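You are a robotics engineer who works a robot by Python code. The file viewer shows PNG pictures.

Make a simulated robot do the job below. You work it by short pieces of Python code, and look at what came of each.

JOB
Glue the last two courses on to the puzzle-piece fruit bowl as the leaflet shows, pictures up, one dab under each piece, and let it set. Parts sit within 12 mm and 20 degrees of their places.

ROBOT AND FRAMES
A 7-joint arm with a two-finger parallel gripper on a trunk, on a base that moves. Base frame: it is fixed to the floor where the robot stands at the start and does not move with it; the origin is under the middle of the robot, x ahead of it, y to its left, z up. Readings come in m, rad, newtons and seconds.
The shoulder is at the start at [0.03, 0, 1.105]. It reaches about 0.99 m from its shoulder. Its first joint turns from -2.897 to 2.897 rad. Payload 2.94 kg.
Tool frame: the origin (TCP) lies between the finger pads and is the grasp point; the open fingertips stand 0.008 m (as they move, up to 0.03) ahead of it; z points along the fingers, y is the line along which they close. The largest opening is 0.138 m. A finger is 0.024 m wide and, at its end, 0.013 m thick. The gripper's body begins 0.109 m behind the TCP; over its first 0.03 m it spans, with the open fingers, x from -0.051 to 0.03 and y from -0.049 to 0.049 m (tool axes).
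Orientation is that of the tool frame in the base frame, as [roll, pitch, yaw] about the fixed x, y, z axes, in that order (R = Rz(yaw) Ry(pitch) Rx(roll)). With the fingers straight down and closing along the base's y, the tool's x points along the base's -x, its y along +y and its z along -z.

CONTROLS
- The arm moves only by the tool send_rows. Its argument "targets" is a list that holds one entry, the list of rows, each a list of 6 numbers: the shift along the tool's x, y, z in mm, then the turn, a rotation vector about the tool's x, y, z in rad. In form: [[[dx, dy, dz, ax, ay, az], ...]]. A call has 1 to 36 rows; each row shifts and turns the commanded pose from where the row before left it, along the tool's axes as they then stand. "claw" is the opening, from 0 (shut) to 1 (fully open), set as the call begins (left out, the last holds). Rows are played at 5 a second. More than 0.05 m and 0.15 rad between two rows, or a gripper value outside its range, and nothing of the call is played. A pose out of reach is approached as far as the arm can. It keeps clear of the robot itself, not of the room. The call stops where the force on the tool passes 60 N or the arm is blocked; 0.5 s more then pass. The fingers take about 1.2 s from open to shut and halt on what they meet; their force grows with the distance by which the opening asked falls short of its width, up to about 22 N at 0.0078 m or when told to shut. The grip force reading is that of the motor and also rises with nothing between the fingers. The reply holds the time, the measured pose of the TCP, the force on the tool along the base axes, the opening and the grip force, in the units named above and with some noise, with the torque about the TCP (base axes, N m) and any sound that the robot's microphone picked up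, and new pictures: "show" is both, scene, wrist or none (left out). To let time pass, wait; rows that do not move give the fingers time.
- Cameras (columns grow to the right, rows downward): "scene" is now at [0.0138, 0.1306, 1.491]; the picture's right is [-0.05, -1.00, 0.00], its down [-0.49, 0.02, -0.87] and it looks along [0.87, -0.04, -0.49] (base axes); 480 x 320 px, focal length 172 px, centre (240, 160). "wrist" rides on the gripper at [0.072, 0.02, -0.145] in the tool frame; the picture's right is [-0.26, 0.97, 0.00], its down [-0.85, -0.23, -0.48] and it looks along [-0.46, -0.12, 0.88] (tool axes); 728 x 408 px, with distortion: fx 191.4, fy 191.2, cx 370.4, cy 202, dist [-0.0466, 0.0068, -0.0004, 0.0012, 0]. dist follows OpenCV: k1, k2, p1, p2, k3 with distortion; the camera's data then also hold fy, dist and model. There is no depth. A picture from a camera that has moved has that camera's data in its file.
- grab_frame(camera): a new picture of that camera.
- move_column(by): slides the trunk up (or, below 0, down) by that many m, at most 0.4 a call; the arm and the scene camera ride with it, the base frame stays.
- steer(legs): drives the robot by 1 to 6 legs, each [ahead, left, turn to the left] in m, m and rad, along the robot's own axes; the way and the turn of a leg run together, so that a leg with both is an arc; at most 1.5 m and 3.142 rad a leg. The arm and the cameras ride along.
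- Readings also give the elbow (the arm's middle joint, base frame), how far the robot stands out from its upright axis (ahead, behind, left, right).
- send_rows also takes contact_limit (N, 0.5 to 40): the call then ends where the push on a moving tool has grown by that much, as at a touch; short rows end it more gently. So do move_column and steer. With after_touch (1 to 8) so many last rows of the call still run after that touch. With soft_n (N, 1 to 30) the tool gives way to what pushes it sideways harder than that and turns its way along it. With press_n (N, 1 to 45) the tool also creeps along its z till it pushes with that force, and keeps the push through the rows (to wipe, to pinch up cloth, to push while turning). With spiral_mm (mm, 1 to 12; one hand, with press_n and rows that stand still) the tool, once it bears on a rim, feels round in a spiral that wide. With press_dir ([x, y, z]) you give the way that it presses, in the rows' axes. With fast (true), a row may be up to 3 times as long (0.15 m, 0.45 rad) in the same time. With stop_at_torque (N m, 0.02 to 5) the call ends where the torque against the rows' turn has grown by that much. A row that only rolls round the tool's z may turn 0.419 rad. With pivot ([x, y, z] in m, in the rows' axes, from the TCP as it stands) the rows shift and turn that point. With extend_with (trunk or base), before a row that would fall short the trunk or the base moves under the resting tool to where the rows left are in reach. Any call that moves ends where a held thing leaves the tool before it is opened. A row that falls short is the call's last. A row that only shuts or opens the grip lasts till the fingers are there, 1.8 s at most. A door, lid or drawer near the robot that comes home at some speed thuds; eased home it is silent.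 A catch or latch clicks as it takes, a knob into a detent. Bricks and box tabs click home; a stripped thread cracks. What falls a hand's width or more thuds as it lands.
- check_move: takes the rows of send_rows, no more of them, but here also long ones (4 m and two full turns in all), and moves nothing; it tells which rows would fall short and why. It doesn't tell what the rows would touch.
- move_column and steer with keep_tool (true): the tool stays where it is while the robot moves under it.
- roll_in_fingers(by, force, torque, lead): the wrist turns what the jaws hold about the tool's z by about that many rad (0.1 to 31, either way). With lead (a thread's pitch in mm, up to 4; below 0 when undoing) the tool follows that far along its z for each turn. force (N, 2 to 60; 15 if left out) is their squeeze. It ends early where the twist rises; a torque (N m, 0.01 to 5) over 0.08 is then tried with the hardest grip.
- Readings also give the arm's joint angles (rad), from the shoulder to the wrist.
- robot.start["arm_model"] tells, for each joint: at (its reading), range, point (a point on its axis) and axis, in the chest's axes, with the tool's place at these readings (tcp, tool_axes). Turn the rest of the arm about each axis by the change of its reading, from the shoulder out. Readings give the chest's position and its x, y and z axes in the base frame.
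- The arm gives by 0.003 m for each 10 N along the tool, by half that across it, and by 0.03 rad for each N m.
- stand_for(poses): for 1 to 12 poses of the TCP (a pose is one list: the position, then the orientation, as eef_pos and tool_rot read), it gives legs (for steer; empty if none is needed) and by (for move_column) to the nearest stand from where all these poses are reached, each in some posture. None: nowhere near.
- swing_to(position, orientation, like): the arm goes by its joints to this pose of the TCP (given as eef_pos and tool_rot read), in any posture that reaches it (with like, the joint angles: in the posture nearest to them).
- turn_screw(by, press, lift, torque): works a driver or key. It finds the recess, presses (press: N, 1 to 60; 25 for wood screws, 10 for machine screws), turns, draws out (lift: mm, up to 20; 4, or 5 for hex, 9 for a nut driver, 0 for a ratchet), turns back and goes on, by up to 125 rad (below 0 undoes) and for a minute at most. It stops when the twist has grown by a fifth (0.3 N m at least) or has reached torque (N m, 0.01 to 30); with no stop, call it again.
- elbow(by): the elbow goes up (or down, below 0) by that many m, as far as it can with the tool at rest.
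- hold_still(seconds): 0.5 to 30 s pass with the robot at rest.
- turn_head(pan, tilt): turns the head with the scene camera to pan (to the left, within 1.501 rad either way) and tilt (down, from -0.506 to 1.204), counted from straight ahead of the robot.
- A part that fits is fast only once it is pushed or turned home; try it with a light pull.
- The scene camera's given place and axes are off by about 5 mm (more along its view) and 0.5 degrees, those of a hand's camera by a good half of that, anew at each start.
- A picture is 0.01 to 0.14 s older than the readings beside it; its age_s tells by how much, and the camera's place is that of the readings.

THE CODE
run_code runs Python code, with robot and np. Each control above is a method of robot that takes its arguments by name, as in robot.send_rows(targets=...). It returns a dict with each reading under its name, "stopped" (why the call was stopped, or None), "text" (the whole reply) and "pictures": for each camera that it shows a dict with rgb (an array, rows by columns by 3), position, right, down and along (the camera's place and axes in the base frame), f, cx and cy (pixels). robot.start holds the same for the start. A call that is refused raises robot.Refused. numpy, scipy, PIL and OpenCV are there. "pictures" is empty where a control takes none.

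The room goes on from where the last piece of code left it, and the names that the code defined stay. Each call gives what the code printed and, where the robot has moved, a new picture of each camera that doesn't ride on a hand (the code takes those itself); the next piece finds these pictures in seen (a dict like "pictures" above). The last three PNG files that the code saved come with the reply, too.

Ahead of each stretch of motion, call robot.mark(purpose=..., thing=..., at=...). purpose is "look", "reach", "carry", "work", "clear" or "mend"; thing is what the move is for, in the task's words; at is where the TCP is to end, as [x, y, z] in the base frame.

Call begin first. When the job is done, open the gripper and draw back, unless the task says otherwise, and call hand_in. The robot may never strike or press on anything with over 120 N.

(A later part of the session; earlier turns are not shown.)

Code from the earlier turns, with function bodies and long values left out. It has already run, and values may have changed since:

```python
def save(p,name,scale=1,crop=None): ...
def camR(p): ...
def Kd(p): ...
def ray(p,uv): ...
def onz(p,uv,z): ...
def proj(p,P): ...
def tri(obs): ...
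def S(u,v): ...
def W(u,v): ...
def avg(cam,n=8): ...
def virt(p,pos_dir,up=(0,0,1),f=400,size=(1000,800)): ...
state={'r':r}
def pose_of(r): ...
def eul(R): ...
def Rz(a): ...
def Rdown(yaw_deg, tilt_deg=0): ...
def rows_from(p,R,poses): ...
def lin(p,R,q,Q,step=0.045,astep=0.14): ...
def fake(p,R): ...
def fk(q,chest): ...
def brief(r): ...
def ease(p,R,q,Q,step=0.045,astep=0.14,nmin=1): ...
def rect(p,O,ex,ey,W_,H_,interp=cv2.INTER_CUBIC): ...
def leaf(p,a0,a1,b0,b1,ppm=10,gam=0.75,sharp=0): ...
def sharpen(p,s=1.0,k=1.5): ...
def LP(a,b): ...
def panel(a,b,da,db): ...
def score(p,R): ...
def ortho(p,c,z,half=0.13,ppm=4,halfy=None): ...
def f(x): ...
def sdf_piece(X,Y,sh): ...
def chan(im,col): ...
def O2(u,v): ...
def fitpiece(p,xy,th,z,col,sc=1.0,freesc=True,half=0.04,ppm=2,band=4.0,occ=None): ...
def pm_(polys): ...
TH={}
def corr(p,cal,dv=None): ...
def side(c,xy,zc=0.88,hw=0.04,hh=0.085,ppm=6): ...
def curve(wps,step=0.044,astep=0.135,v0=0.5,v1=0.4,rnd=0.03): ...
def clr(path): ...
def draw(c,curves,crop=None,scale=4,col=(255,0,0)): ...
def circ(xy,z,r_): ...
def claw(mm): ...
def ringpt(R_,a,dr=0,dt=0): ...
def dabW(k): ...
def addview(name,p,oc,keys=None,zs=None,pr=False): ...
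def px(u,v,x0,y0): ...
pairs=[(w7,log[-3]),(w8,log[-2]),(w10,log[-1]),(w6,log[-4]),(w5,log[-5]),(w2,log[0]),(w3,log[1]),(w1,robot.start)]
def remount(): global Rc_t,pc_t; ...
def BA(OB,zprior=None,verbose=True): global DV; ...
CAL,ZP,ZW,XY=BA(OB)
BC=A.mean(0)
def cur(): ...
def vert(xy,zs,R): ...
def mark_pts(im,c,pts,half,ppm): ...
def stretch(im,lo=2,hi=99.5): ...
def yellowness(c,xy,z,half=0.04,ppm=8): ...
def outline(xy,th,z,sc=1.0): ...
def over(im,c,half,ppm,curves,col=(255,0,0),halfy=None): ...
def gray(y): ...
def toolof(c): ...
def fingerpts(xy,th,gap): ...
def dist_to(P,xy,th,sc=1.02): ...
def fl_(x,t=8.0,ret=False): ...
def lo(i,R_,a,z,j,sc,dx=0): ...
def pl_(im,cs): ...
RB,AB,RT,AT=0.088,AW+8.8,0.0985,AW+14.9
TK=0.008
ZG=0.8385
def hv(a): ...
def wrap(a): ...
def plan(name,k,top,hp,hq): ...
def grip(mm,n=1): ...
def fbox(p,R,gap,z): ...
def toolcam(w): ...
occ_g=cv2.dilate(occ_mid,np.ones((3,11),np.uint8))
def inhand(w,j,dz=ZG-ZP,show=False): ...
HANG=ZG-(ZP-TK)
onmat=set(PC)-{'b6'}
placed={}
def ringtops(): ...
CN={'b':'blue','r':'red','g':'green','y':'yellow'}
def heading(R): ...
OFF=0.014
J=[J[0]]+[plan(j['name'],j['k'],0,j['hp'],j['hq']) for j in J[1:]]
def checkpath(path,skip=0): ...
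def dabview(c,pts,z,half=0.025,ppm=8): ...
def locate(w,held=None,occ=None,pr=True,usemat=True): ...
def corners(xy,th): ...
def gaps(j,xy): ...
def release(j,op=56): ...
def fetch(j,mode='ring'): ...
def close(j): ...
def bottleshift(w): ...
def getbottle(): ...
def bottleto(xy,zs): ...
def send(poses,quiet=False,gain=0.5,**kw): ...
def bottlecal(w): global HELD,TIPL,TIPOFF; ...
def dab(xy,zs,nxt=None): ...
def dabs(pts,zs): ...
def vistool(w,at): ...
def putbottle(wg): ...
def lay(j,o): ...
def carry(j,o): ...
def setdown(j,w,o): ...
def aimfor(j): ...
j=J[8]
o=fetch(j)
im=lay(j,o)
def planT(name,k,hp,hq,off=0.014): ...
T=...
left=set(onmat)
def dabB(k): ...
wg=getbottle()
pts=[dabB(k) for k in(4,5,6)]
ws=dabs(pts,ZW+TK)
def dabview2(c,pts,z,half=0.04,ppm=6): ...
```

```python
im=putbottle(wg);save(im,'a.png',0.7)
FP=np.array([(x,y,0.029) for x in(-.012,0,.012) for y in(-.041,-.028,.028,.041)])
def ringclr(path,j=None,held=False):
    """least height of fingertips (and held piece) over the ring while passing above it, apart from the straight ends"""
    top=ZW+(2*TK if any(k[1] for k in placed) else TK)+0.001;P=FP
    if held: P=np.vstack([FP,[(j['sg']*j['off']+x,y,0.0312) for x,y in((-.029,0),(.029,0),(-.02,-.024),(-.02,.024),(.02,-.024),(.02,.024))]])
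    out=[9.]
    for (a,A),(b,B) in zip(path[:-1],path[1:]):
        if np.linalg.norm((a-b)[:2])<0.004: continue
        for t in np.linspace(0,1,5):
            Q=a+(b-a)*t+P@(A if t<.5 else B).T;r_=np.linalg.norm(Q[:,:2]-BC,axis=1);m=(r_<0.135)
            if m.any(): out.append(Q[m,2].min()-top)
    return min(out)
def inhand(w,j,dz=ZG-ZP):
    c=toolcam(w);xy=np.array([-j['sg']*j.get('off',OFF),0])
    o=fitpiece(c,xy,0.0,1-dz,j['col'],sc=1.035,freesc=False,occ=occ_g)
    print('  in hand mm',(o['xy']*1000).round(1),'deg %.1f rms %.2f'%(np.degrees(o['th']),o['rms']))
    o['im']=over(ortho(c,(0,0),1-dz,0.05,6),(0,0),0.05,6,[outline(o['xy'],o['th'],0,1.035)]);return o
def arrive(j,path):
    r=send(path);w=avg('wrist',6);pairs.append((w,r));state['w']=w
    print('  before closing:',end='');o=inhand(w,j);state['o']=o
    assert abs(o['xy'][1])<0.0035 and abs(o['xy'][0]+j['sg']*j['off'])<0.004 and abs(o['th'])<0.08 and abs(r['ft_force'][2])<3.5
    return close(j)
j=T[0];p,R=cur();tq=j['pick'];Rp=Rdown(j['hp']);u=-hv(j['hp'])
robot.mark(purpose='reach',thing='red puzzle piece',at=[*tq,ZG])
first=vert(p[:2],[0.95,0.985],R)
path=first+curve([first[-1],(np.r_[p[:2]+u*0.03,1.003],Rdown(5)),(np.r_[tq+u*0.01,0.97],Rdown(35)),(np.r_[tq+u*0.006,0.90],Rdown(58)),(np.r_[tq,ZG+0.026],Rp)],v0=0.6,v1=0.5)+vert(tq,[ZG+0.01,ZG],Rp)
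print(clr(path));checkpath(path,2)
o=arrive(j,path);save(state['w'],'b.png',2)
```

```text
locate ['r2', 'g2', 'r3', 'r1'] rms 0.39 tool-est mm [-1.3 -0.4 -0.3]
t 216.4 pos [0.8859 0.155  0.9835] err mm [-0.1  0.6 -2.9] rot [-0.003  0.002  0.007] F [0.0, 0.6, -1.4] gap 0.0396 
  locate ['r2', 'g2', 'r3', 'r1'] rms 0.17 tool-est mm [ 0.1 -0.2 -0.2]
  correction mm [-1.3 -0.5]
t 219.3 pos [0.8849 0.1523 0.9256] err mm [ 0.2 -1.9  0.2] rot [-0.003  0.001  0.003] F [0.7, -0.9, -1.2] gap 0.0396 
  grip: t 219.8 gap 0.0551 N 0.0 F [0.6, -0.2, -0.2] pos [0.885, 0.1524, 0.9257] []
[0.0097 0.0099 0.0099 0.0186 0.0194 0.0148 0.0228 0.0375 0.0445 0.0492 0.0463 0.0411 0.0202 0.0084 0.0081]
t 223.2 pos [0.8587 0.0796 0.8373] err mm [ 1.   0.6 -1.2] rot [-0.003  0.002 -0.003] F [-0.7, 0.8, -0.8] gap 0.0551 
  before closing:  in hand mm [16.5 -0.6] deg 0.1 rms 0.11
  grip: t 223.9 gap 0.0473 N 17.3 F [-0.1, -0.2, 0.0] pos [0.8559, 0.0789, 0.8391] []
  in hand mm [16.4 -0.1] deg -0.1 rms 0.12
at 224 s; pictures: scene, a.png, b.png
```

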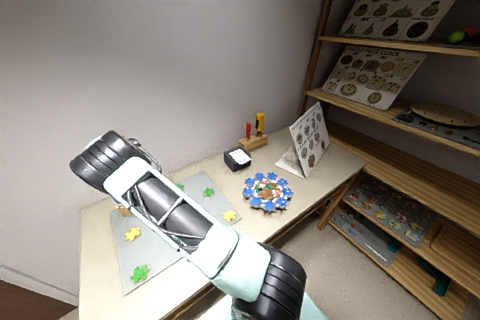

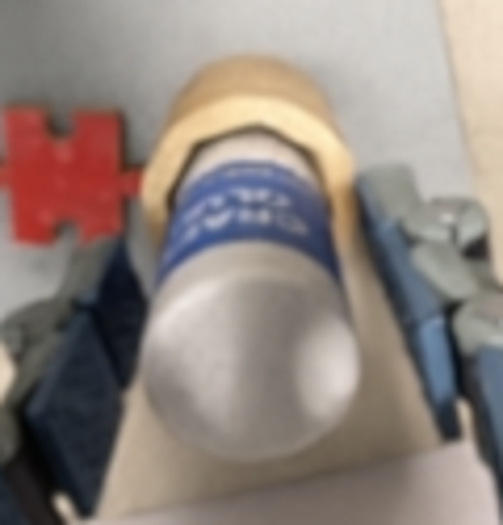

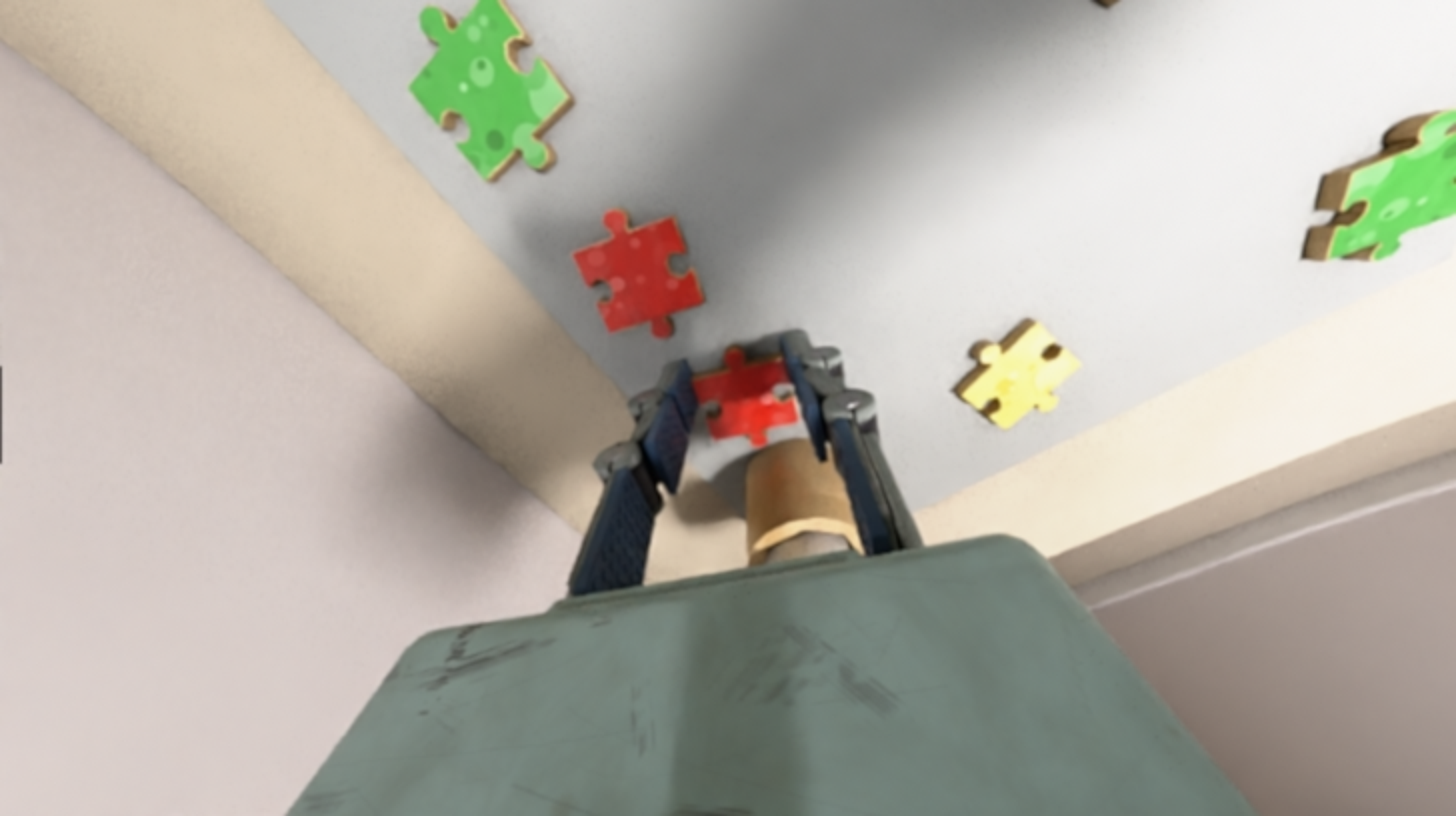

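```python
def headview(name,z,pts=(),n=40):
    s=avg('scene',n);im=ortho(sharpen(s,0.8,1.0),BC,z,0.14,3.5);save(mark_pts(im,BC,pts,0.14,3.5),name);return s
s20=headview('b.png',ZW+TK)
def carry(j,o):
    Rq=Rdown(j['hq']);tq=j['c']-Rz(np.radians(j['hq']))[:2,:2]@o['xy'];zc=j['zs']+HANG
    j['tq']=tq;j['Rq']=Rq;j['zc']=zc
    robot.mark(purpose='carry',thing=CN[j['col']]+' puzzle piece',at=[*tq,zc])
    tq=tq+j.get('short',np.zeros(2))
    p,R=cur();d=tq-p[:2];L=np.linalg.norm(d);u=d/L;zt=zc+0.04
    def Rm(t): return Rdown(j['hp']+(j['hq']-j['hp'])*t)
    near=np.linalg.norm(p[:2]-BC)<0.24
    first=[(p+[0,0,0.014],R)]
    path=first+curve([first[0],(np.r_[p[:2]+u*0.008,p[2]+(0.05 if near else 0.032)],Rm(0.01)),(np.r_[p[:2]+u*min(0.06,0.3*L),zt-(0.005 if near else 0.018)],Rm(min(0.06/L,0.3))),(np.r_[p[:2]+u*L*0.55,zt],Rm(0.55)),(np.r_[tq-u*0.025,zt-0.006],Rm(0.96)),(np.r_[tq,zc+0.018],Rq)],v0=0.5)
    checkpath(path);rc=ringclr(path,j,True);assert rc>0.007,rc
    return send(path)
def fetch(j,mode='ring'):
    p,R=cur();h0=heading(R);Rp=Rdown(j['hp']);tq=j['pick'];zg=ZG
    robot.mark(purpose='reach',thing=CN[j['col']]+' puzzle piece',at=[*tq,zg])
    d=tq-p[:2];L=np.linalg.norm(d);u=d/L;near=np.linalg.norm(tq-BC)<0.24
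    def Rm(t): return Rdown(h0+(j['hp']-h0)*t)
    if mode=='bottle':
        first=[(np.r_[p[:2],0.95],R),(np.r_[p[:2],0.985],R)]
        wps=[first[-1],(np.r_[p[:2]+u*0.04,1.005],Rm(0.2)),(np.r_[tq-u*L*0.04,0.93 if L<0.2 else 0.89],Rm(0.88)),(np.r_[tq,zg+0.026],Rp)]
    else:
        first=[(p+[0,0,0.014],R)]
        wps=[first[-1],(np.r_[p[:2]+u*0.012,p[2]+0.028],Rm(0.02)),(np.r_[p[:2]+u*0.07,p[2]+0.036],Rm(0.07/L)),(np.r_[p[:2]+u*L*0.6,p[2]+(0.036 if near else 0.026)],Rm(0.6)),(np.r_[tq-u*0.025,zg+(0.066 if near else 0.042)],Rm(0.96)),(np.r_[tq,zg+0.026],Rp)]
    path=first+curve(wps,v0=0.45 if mode=='ring' else 0.6,v1=0.5)+[(np.r_[tq,zg+0.01],Rp),(np.r_[tq,zg],Rp)]
    checkpath(path,2 if mode=='bottle' else 0);rc=ringclr(path);assert rc>0.005,rc
    return arrive(j,path)
def release(j,op=56):
    p,R=cur();robot.mark(purpose='clear',thing=CN[j['col']]+' puzzle piece',at=(p+[0,0,0.03]).tolist())
    r=grip(op);w=avg('wrist',8);pairs.append((w,r))
    c2,pt,Rt=locate(w,dict(xy=np.array([-j['sg']*j['off'],0]),th=0,z=1-(HANG-TK)),pr=False)
    o=fitpiece(c2,j['c'],np.radians(j['ang']),j['zs']+TK,j['col'],sc=1.035,freesc=False,occ=occ_g)
    placed[(j['k'],j['top'])]=dict(xy=o['xy'],th=o['th'],z=j['zs']+TK,col=j['col'],sc=1.035,name=j['name'])
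    d=(o['xy']-ringpt(RT,j['ang']))@Rz(np.radians(j['ang']))[:2,:2]*1000
    print('  laid',j['name'],'radial, tangential mm',d.round(1),'deg %.1f'%(np.degrees(o['th'])-j['ang']),'rms %.2f'%o['rms'])
    j['w']=w;j['cam']=c2
    return over(ortho(c2,j['c'],j['zs']+TK,0.07,4),j['c'],0.07,4,[outline(j['c'],np.radians(j['ang']),0,1.04)])
im=lay(j,o);save(im,'a.png',1.3);save(j['w'],'c.png',2)
```

```text
aim shift [0. 0. 9.]
t 228.0 pos [ 0.378  -0.3392  0.9113] err mm [-2.1 -0.8  1.8] rot [ 0.005  0.001 -0.003] F [-0.1, 0.2, -0.1] gap 0.0473 
  in hand mm [16.5 -0. ] deg 0.3 rms 0.33
  locate ['b5', 'y1'] rms 0.37 tool-est mm [0.  0.5 0.8]
  correction mm [ 1.  -0.1] corner gaps []
  set down t 230.0 z 0.8906 expected 0.8915 F [-0.4, 0.4, 0.3] first slow row 5 stopped in row 7: th
  grip: t 230.5 gap 0.056 N 0.0 F [-0.9, -0.1, 0.5] pos [0.3803, -0.3385, 0.8905] []
  laid r2 radial, tangential mm [-1.1  0.4] deg 0.8 rms 0.38
at 231 s; pictures: scene, b.png, a.png, c.png
```

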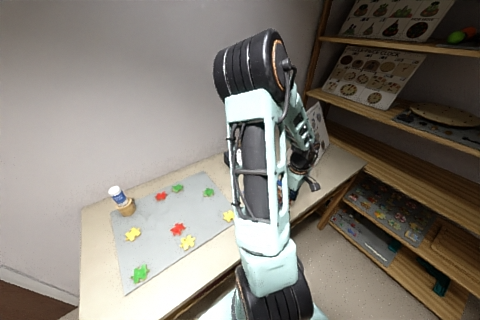

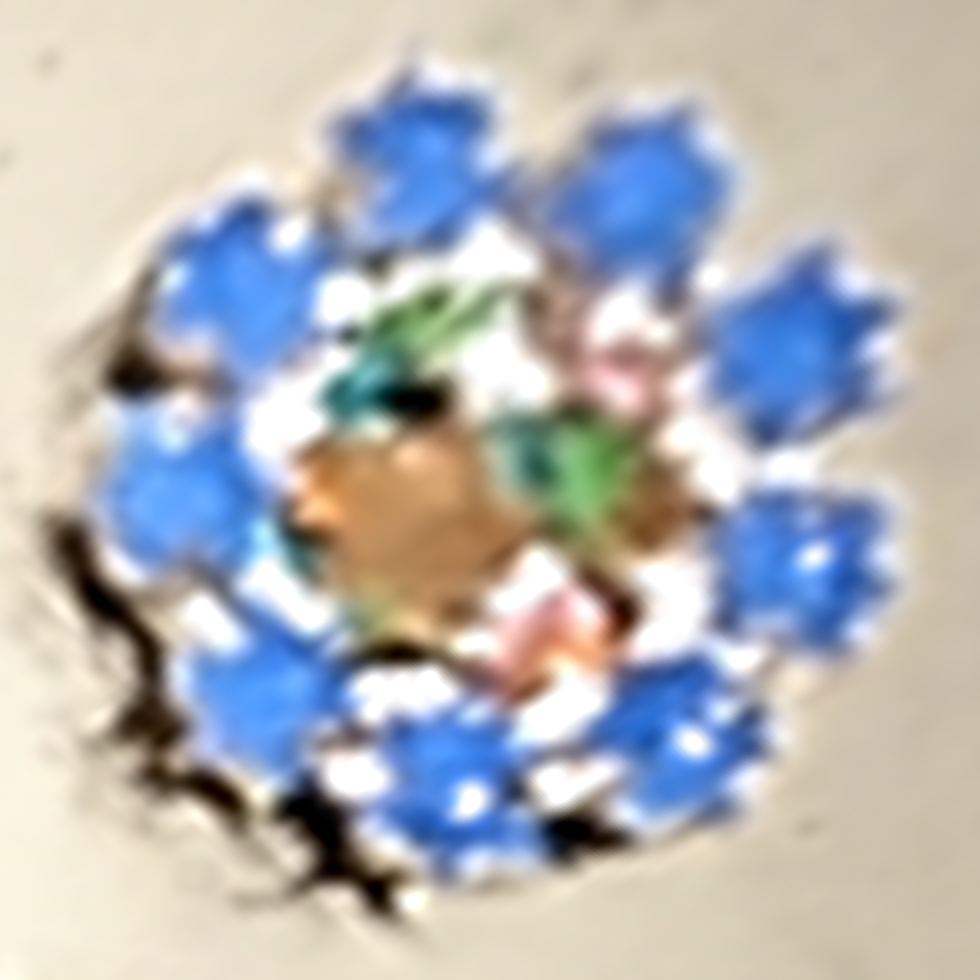

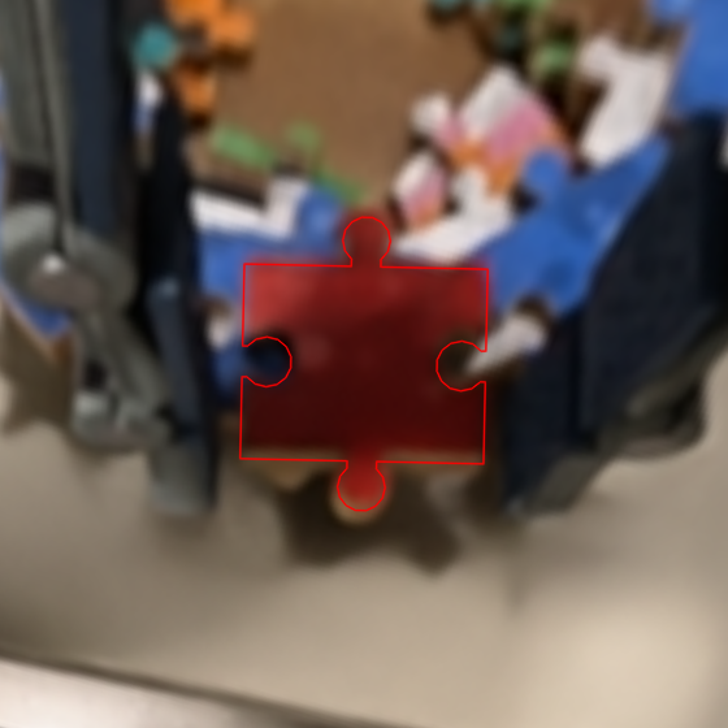

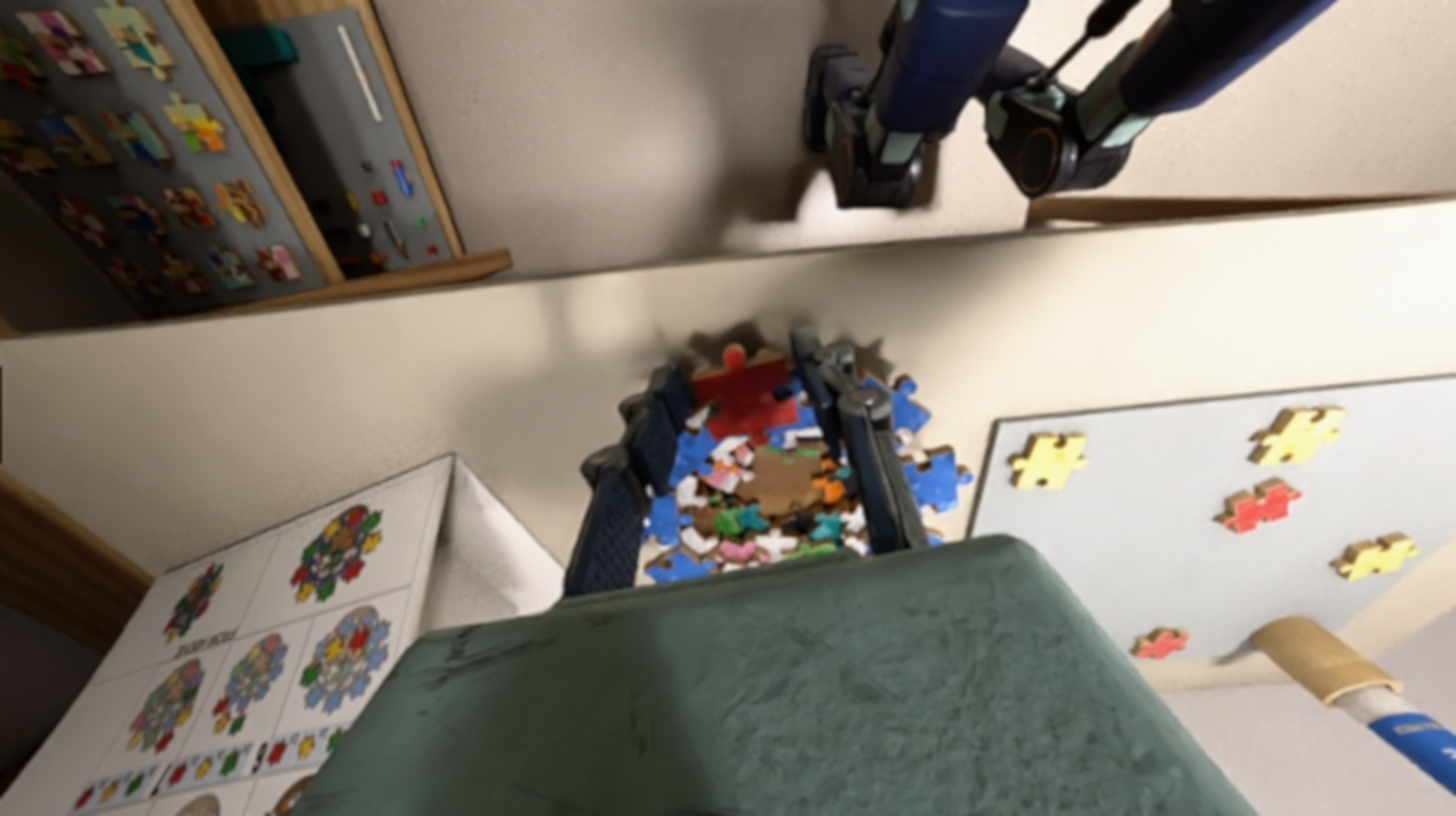

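```python
ims=[]
for j in T[1:3]:
    o=fetch(j);ims.append(lay(j,o))
save(np.hstack(ims),'a.png',1.3);save(j['w'],'b.png',2)
```

```text
t 234.0 pos [ 0.5374 -0.1542  0.8381] err mm [ 0.9  0.8 -0.4] rot [-0.002  0.002  0.002] F [-0.1, -0.3, -0.7] gap 0.056 
  before closing:  in hand mm [13.3  1. ] deg -0.3 rms 0.11
  grip: t 234.7 gap 0.0473 N 17.2 F [-0.6, 0.2, 0.3] pos [0.5374, -0.1541, 0.8379] []
  in hand mm [14.1  0.1] deg 0.3 rms 0.15
  aim shift [0.  0.  8.9]
t 237.2 pos [ 0.4084 -0.4111  0.911 ] err mm [1.2 0.3 1.5] rot [-0.001  0.002 -0.002] F [-0.4, -0.7, -0.6] gap 0.0473 
  in hand mm [13.3  0.3] deg 0.4 rms 0.38
  locate ['b1'] rms 0.45 tool-est mm [ 0.  -0.7  1.3]
  correction mm [-0.3  0.8] corner gaps [np.float64(8.9)]
  set down t 239.3 z 0.8912 expected 0.8915 F [-0.7, 0.2, -0.2] first slow row 5 stopped in row 8: th
  grip: t 239.9 gap 0.0561 N 0.1 F [-0.2, 0.7, -0.8] pos [0.4072, -0.411, 0.8912] []
  laid y1 radial, tangential mm [ 1.3 -1. ] deg 0.6 rms 0.35
t 245.0 pos [ 0.8407 -0.0812  0.8394] err mm [-0.2 -0.7  0.9] rot [-0.003  0.001 -0.002] F [0.1, 0.1, 0.5] gap 0.0561 
  before closing:  in hand mm [-14.5  -1.2] deg 1.1 rms 0.17
  grip: t 245.7 gap 0.0474 N 17.0 F [0.1, -1.0, -0.4] pos [0.8412, -0.0816, 0.8396] []
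  in hand mm [-15.8  -0.5] deg 0.8 rms 0.18
  aim shift [0. 0. 9.]
t 249.1 pos [ 0.4744 -0.4535  0.9094] err mm [ 1.7 -0.4 -0.1] rot [-0.001 -0.001  0.005] F [0.0, -0.3, -0.6] gap 0.0474 
  in hand mm [-15.6  -0.3] deg 1.3 rms 0.23
  locate ['b7', 'y1', 'b3', 'b5', 'b1'] rms 0.86 tool-est mm [0.2 0.5 1.3]
  correction mm [-1.1 -0.2] corner gaps [np.float64(10.9)]
  set down t 251.0 z 0.8920 expected 0.8915 F [0.8, 0.2, -1.0] first slow row 5 stopped in row 7: th
  grip: t 251.6 gap 0.0559 N 0.1 F [0.0, 0.9, 0.5] pos [0.4719, -0.4521, 0.892] []
  laid g2 radial, tangential mm [ 0.5 -1. ] deg 0.6 rms 0.22
at 252 s; pictures: scene, a.png, b.png
```

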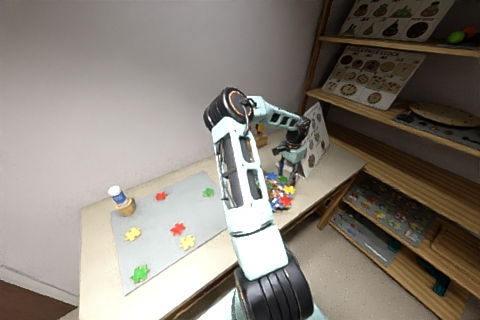

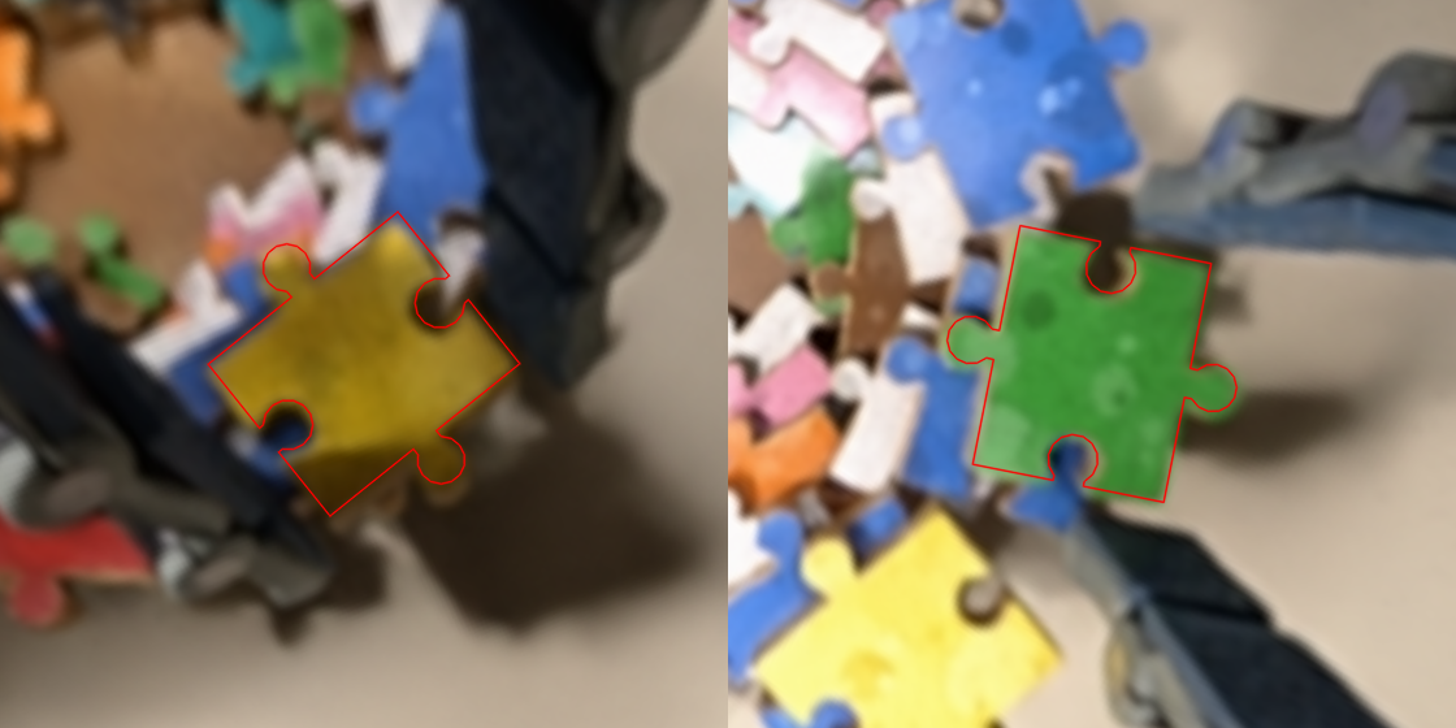

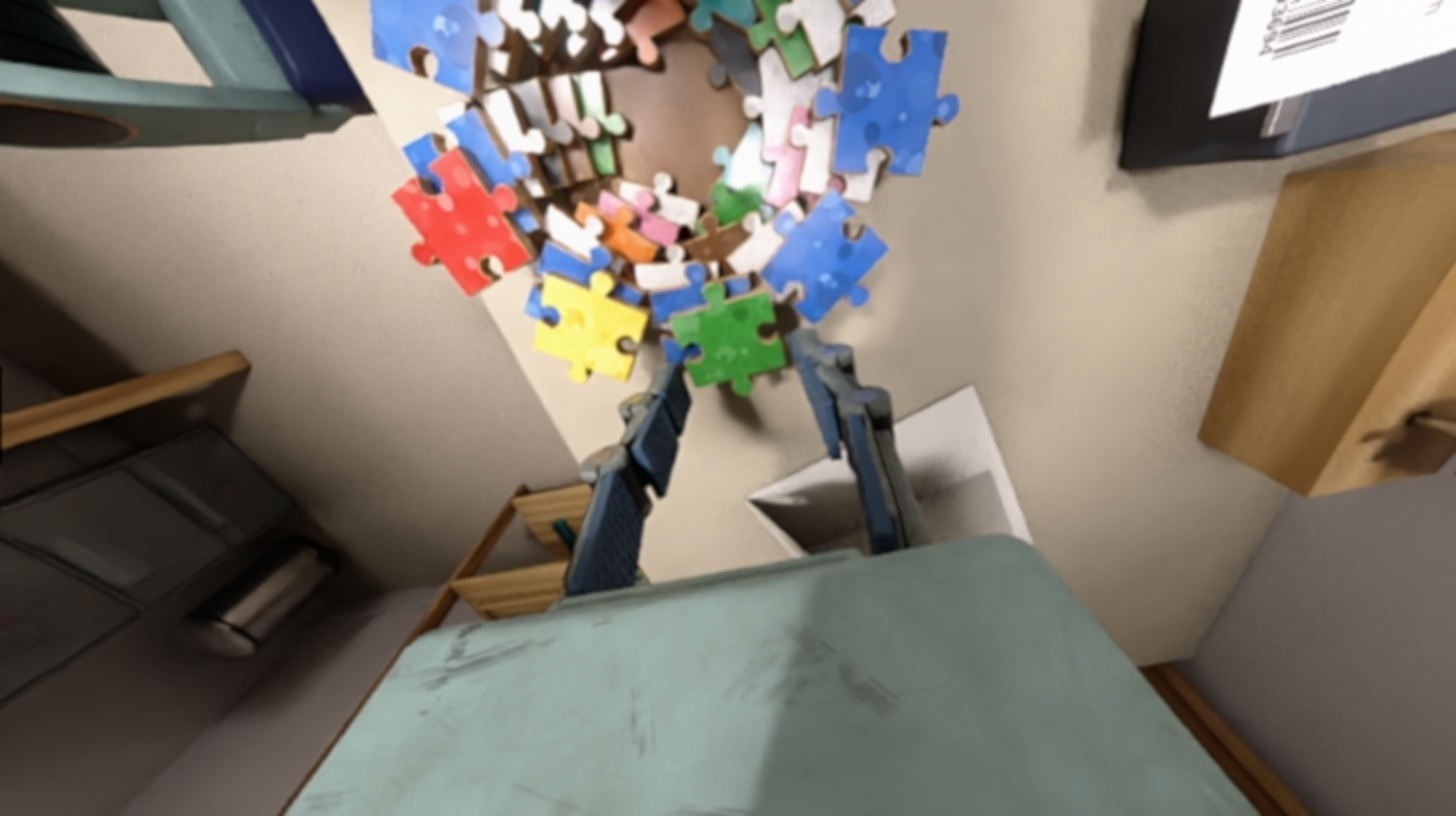

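```python
GRASP=np.array([0.885,0.1535,0.925])
wg=getbottle();bottlecal(wg)
pts=[dabB(k) for k in(7,8,0)];ws=dabs(pts,ZW+TK)
save(np.hstack([dabview2(corr(ws[0],CAL),pts[:1],ZW+TK),dabview2(corr(ws[1],CAL),pts[:2],ZW+TK)]),'a.png')
im=putbottle(wg);save(im,'c.png',0.7)
s21=headview('b.png',ZW+TK)
```

```text
t 256.5 pos [0.8842 0.1533 0.9264] err mm [-0.8 -0.2  1.4] rot [-0.001 -0.001  0.004] F [-0.5, 0.4, -1.0] gap 0.0559 
  grip: t 257.0 gap 0.0397 N 7.4 F [-0.6, -0.4, -0.5] pos [0.8829, 0.1532, 0.9259] []
  label shift px [np.float64(-1.75), np.float64(-2.25)]
  held at [0.8837 0.1533 0.9261] tip offset [0.0009 0.    ] length 0.10505000000000007
t 261.5 pos [ 0.5355 -0.4246  0.9797] err mm [1.9 1.  1.3] rot [-0.001 -0.001  0.002] F [-0.5, 0.3, -1.0] gap 0.0397 
dab t 264.6 slow rows 4 - 16 ['a touch in row 7; it went on from row 17'] stop z 0.9655 (expected 0.9654) None 0.0397
dab t 267.9 slow rows 4 - 16 ['a touch in row 8; it went on from row 17'] stop z 0.9672 (expected 0.9654) None 0.0397
dab t 270.3 slow rows 4 - 16 ['a touch in row 6; it went on from row 17'] stop z 0.9658 (expected 0.9654) None 0.0397
  locate ['r3', 'r1'] rms 0.34 tool-est mm [0.2 0.3 0.9]
t 273.5 pos [0.8839 0.156  0.9875] err mm [0.2 2.7 0.5] rot [-0.004 -0.002 -0.003] F [0.3, 0.0, -1.7] gap 0.0397 
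  locate ['r3', 'r1'] rms 0.25 tool-est mm [-0.2 -0.2  0.6]
  correction mm [ 0.4 -0.8]
t 276.7 pos [0.8823 0.1517 0.9271] err mm [-1.9 -2.1  1. ] rot [-0.004 -0.004 -0.003] F [0.3, 1.2, 1.2] gap 0.0397 
  grip: t 277.5 gap 0.0553 N 0.0 F [-0.9, 0.1, 0.1] pos [0.8823, 0.1517, 0.9271] []
at 278 s; pictures: scene, a.png, c.png, b.png
```

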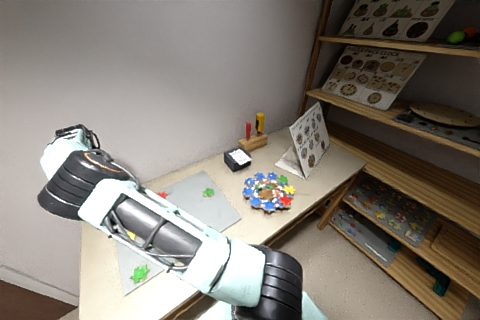

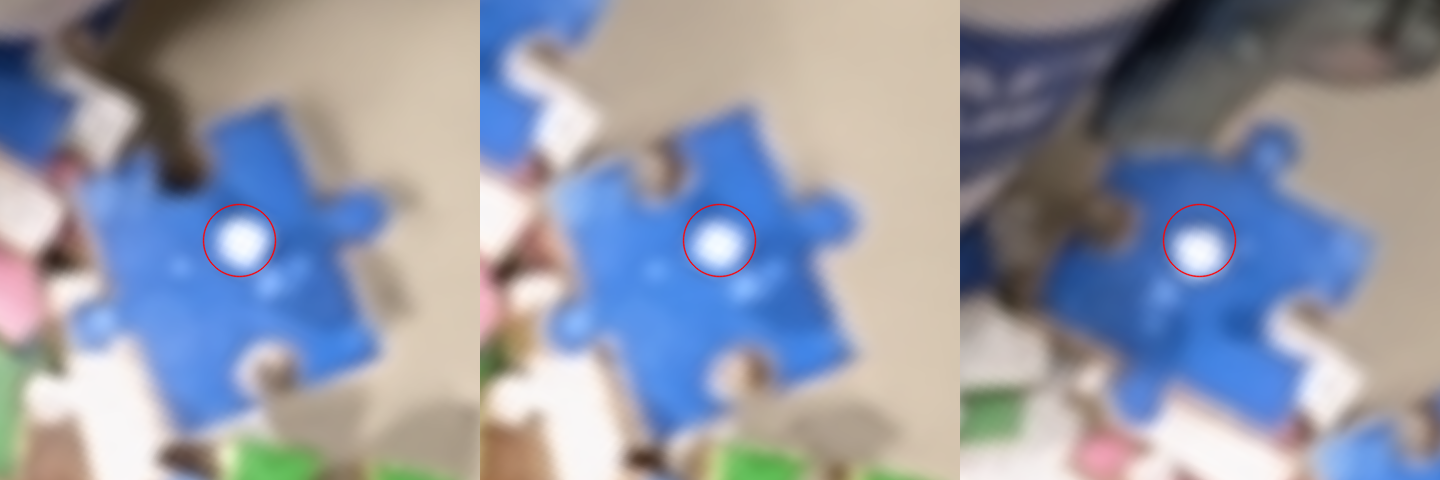

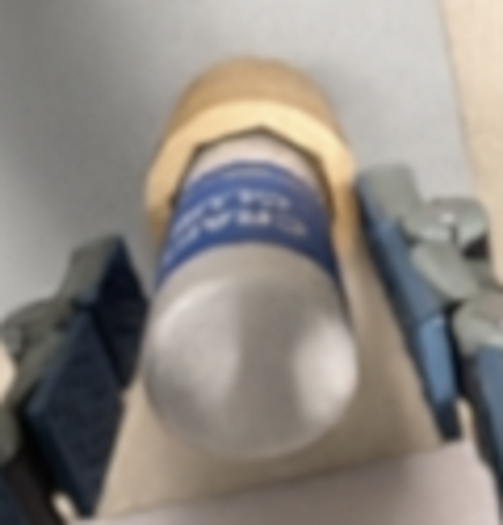

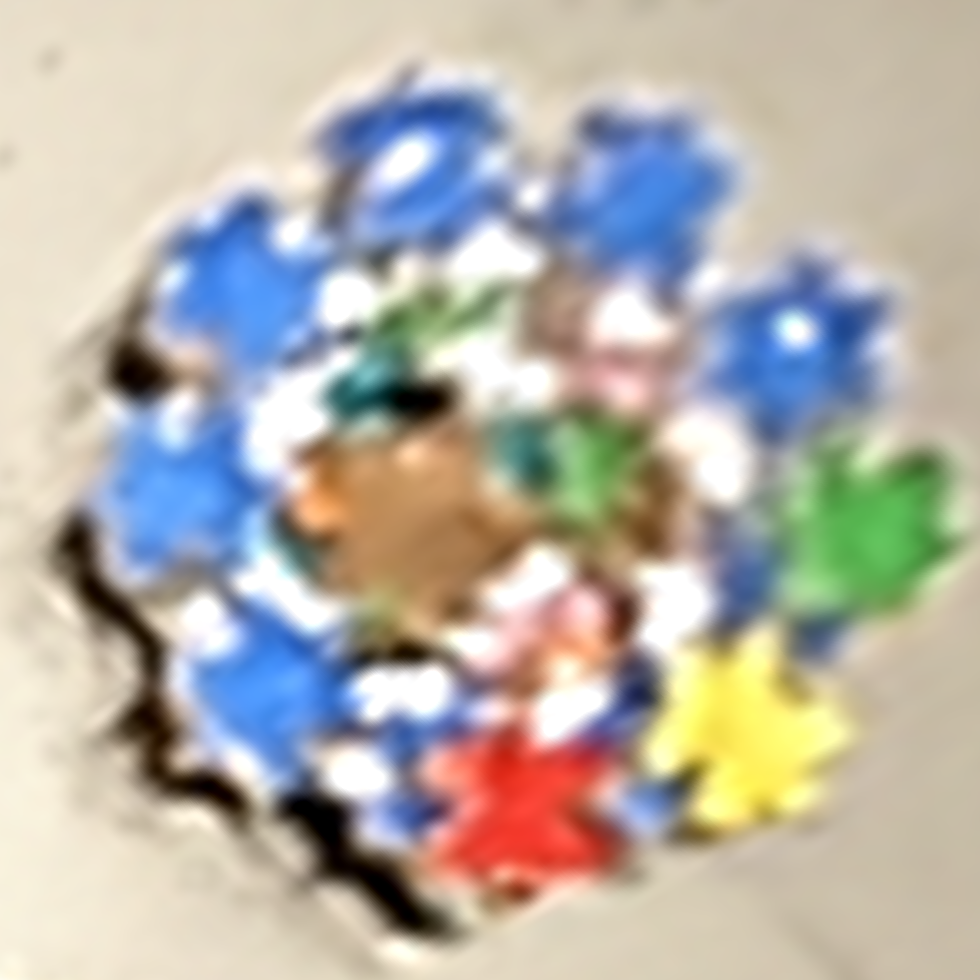

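```python
j=T[3];o=fetch(j,'bottle');im=lay(j,o);save(im,'a.png',1.3)
save(dabview2(j['cam'],pts[1:],ZW+TK),'b.png');save(j['w'],'c.png',2)
```

```text
t 280.8 pos [0.6535 0.0332 0.8381] err mm [-0.5  0.4 -0.4] rot [ 0.001 -0.003 -0.   ] F [0.1, 1.1, -1.0] gap 0.0553 
  before closing:  in hand mm [-14.3  -0.6] deg 0.0 rms 0.10
  grip: t 281.5 gap 0.0475 N 16.8 F [-0.6, -0.5, -0.6] pos [0.6536, 0.0332, 0.838] []
  in hand mm [-14.4  -0.2] deg -0.2 rms 0.10
  aim shift [0. 0. 9.]
t 284.8 pos [ 0.5495 -0.4415  0.9097] err mm [ 0.2 -1.6  0.2] rot [-0.001  0.002  0.002] F [0.0, -0.1, -0.8] gap 0.0475 
  in hand mm [-14.1   0.1] deg -0.4 rms 0.30
  locate ['b2', 'r2', 'y1', 'g2', 'b1'] rms 0.78 tool-est mm [-0.3 -0.4  1.2]
  correction mm [0.1 1.3] corner gaps [np.float64(10.6)]
  set down t 287.1 z 0.8905 expected 0.8915 F [-0.2, -0.1, -0.1] first slow row 5 stopped in row 9: th
  grip: t 287.8 gap 0.0558 N 0.0 F [-0.2, -0.1, -0.3] pos [0.5495, -0.4377, 0.8905] []
  laid r1 radial, tangential mm [-1.1  0.8] deg -0.7 rms 0.37
at 288 s; pictures: scene, a.png, b.png, c.png
```

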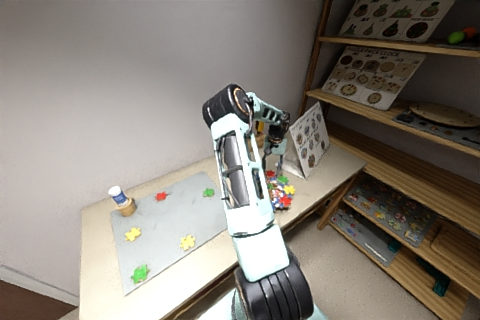

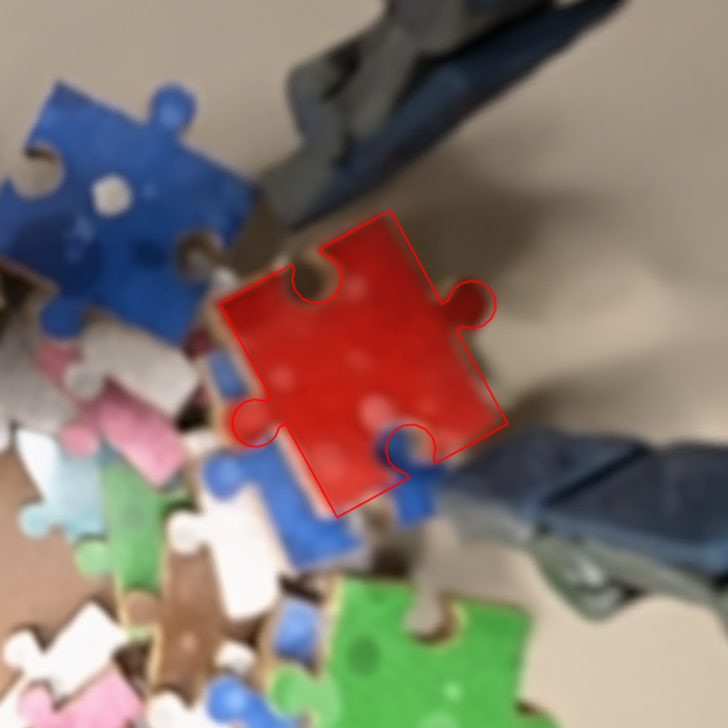

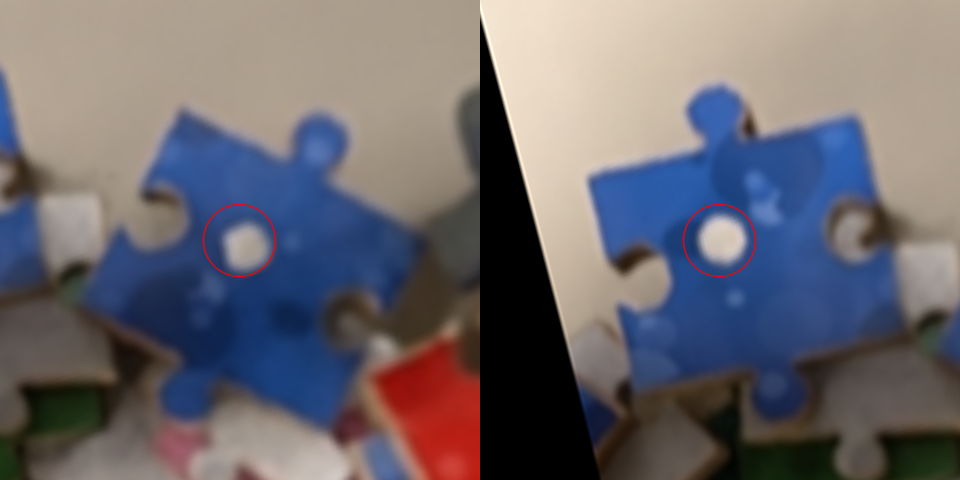

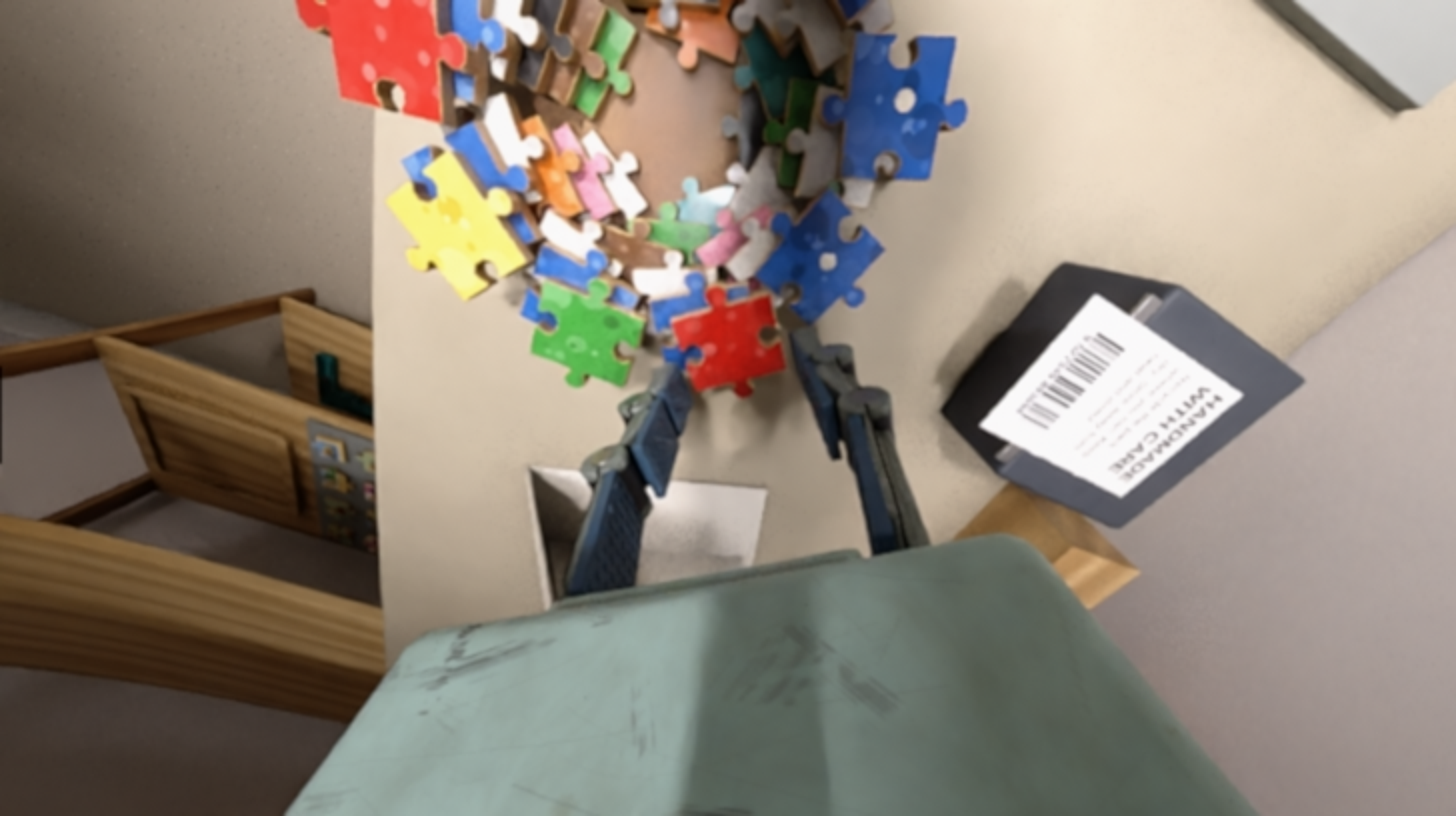

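```python
ims=[]
for j in T[4:6]:
    o=fetch(j);ims.append(lay(j,o))
save(np.hstack(ims),'a.png',1.3);save(j['w'],'b.png',2)
```

```text
t 292.2 pos [0.7605 0.1685 0.838 ] err mm [ 0.2 -0.  -0.5] rot [0.002 0.003 0.001] F [0.1, 0.3, -0.7] gap 0.0558 
  before closing:  in hand mm [-15.5   0.1] deg -0.8 rms 0.40
  grip: t 292.9 gap 0.0477 N 17.3 F [-0.1, -0.7, 0.4] pos [0.7605, 0.1687, 0.8379] []
  in hand mm [-15.3   0.6] deg -0.6 rms 0.43
  aim shift [0.  0.  8.1]
t 296.6 pos [ 0.601  -0.3831  0.9105] err mm [-0.1 -0.9  1. ] rot [ 0.003 -0.001 -0.002] F [-1.2, 0.3, 0.1] gap 0.0477 
  in hand mm [-14.7  -0.8] deg -0.1 rms 0.48
  locate ['b2', 'b9', 'y1', 'g2', 'g1'] rms 0.77 tool-est mm [-0.7 -0.3  2.1]
  correction mm [0.4 0.9] corner gaps [np.float64(8.1)]
  set down t 298.8 z 0.8904 expected 0.8915 F [0.0, -0.1, 0.5] first slow row 5 stopped in row 8: th
  grip: t 299.4 gap 0.056 N 0.0 F [-0.1, 0.0, 0.8] pos [0.6023, -0.3825, 0.8904] []
  laid y3 radial, tangential mm [ 1.1 -0.4] deg -0.5 rms 0.48
t 302.2 pos [ 0.7211 -0.1498  0.8395] err mm [-0.7  0.2  1. ] rot [-0.001 -0.003  0.   ] F [-0.7, 0.1, 0.0] gap 0.056 
  before closing:  in hand mm [-12.9   0.3] deg 0.3 rms 0.13
  grip: t 302.7 gap 0.0475 N 13.7 F [0.6, -0.3, 0.1] pos [0.7218, -0.1504, 0.8395] []
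  in hand mm [-14.2  -0.2] deg 0.3 rms 0.12
  aim shift [0. 0. 9.]
t 304.8 pos [ 0.6021 -0.3058  0.9085] err mm [ 0.3 -1.1 -1. ] rot [0.001 0.001 0.002] F [-0.3, -0.3, 0.5] gap 0.0475 
  in hand mm [-14.4  -0.5] deg 0.8 rms 0.24
  locate ['b9', 'b8', 'g2', 'y3', 'y2'] rms 0.69 tool-est mm [-0.7 -0.5  1.9]
  correction mm [0.6 1.1] corner gaps [np.float64(10.0)]
  set down t 306.9 z 0.8910 expected 0.8915 F [-0.2, -1.4, 0.1] first slow row 5 stopped in row 8: th
  grip: t 307.5 gap 0.0561 N 0.1 F [-0.7, -0.5, 0.2] pos [0.603, -0.303, 0.891] []
  laid g1 radial, tangential mm [ 0.2 -0.3] deg 0.1 rms 0.28
at 308 s; pictures: scene, a.png, b.png
```

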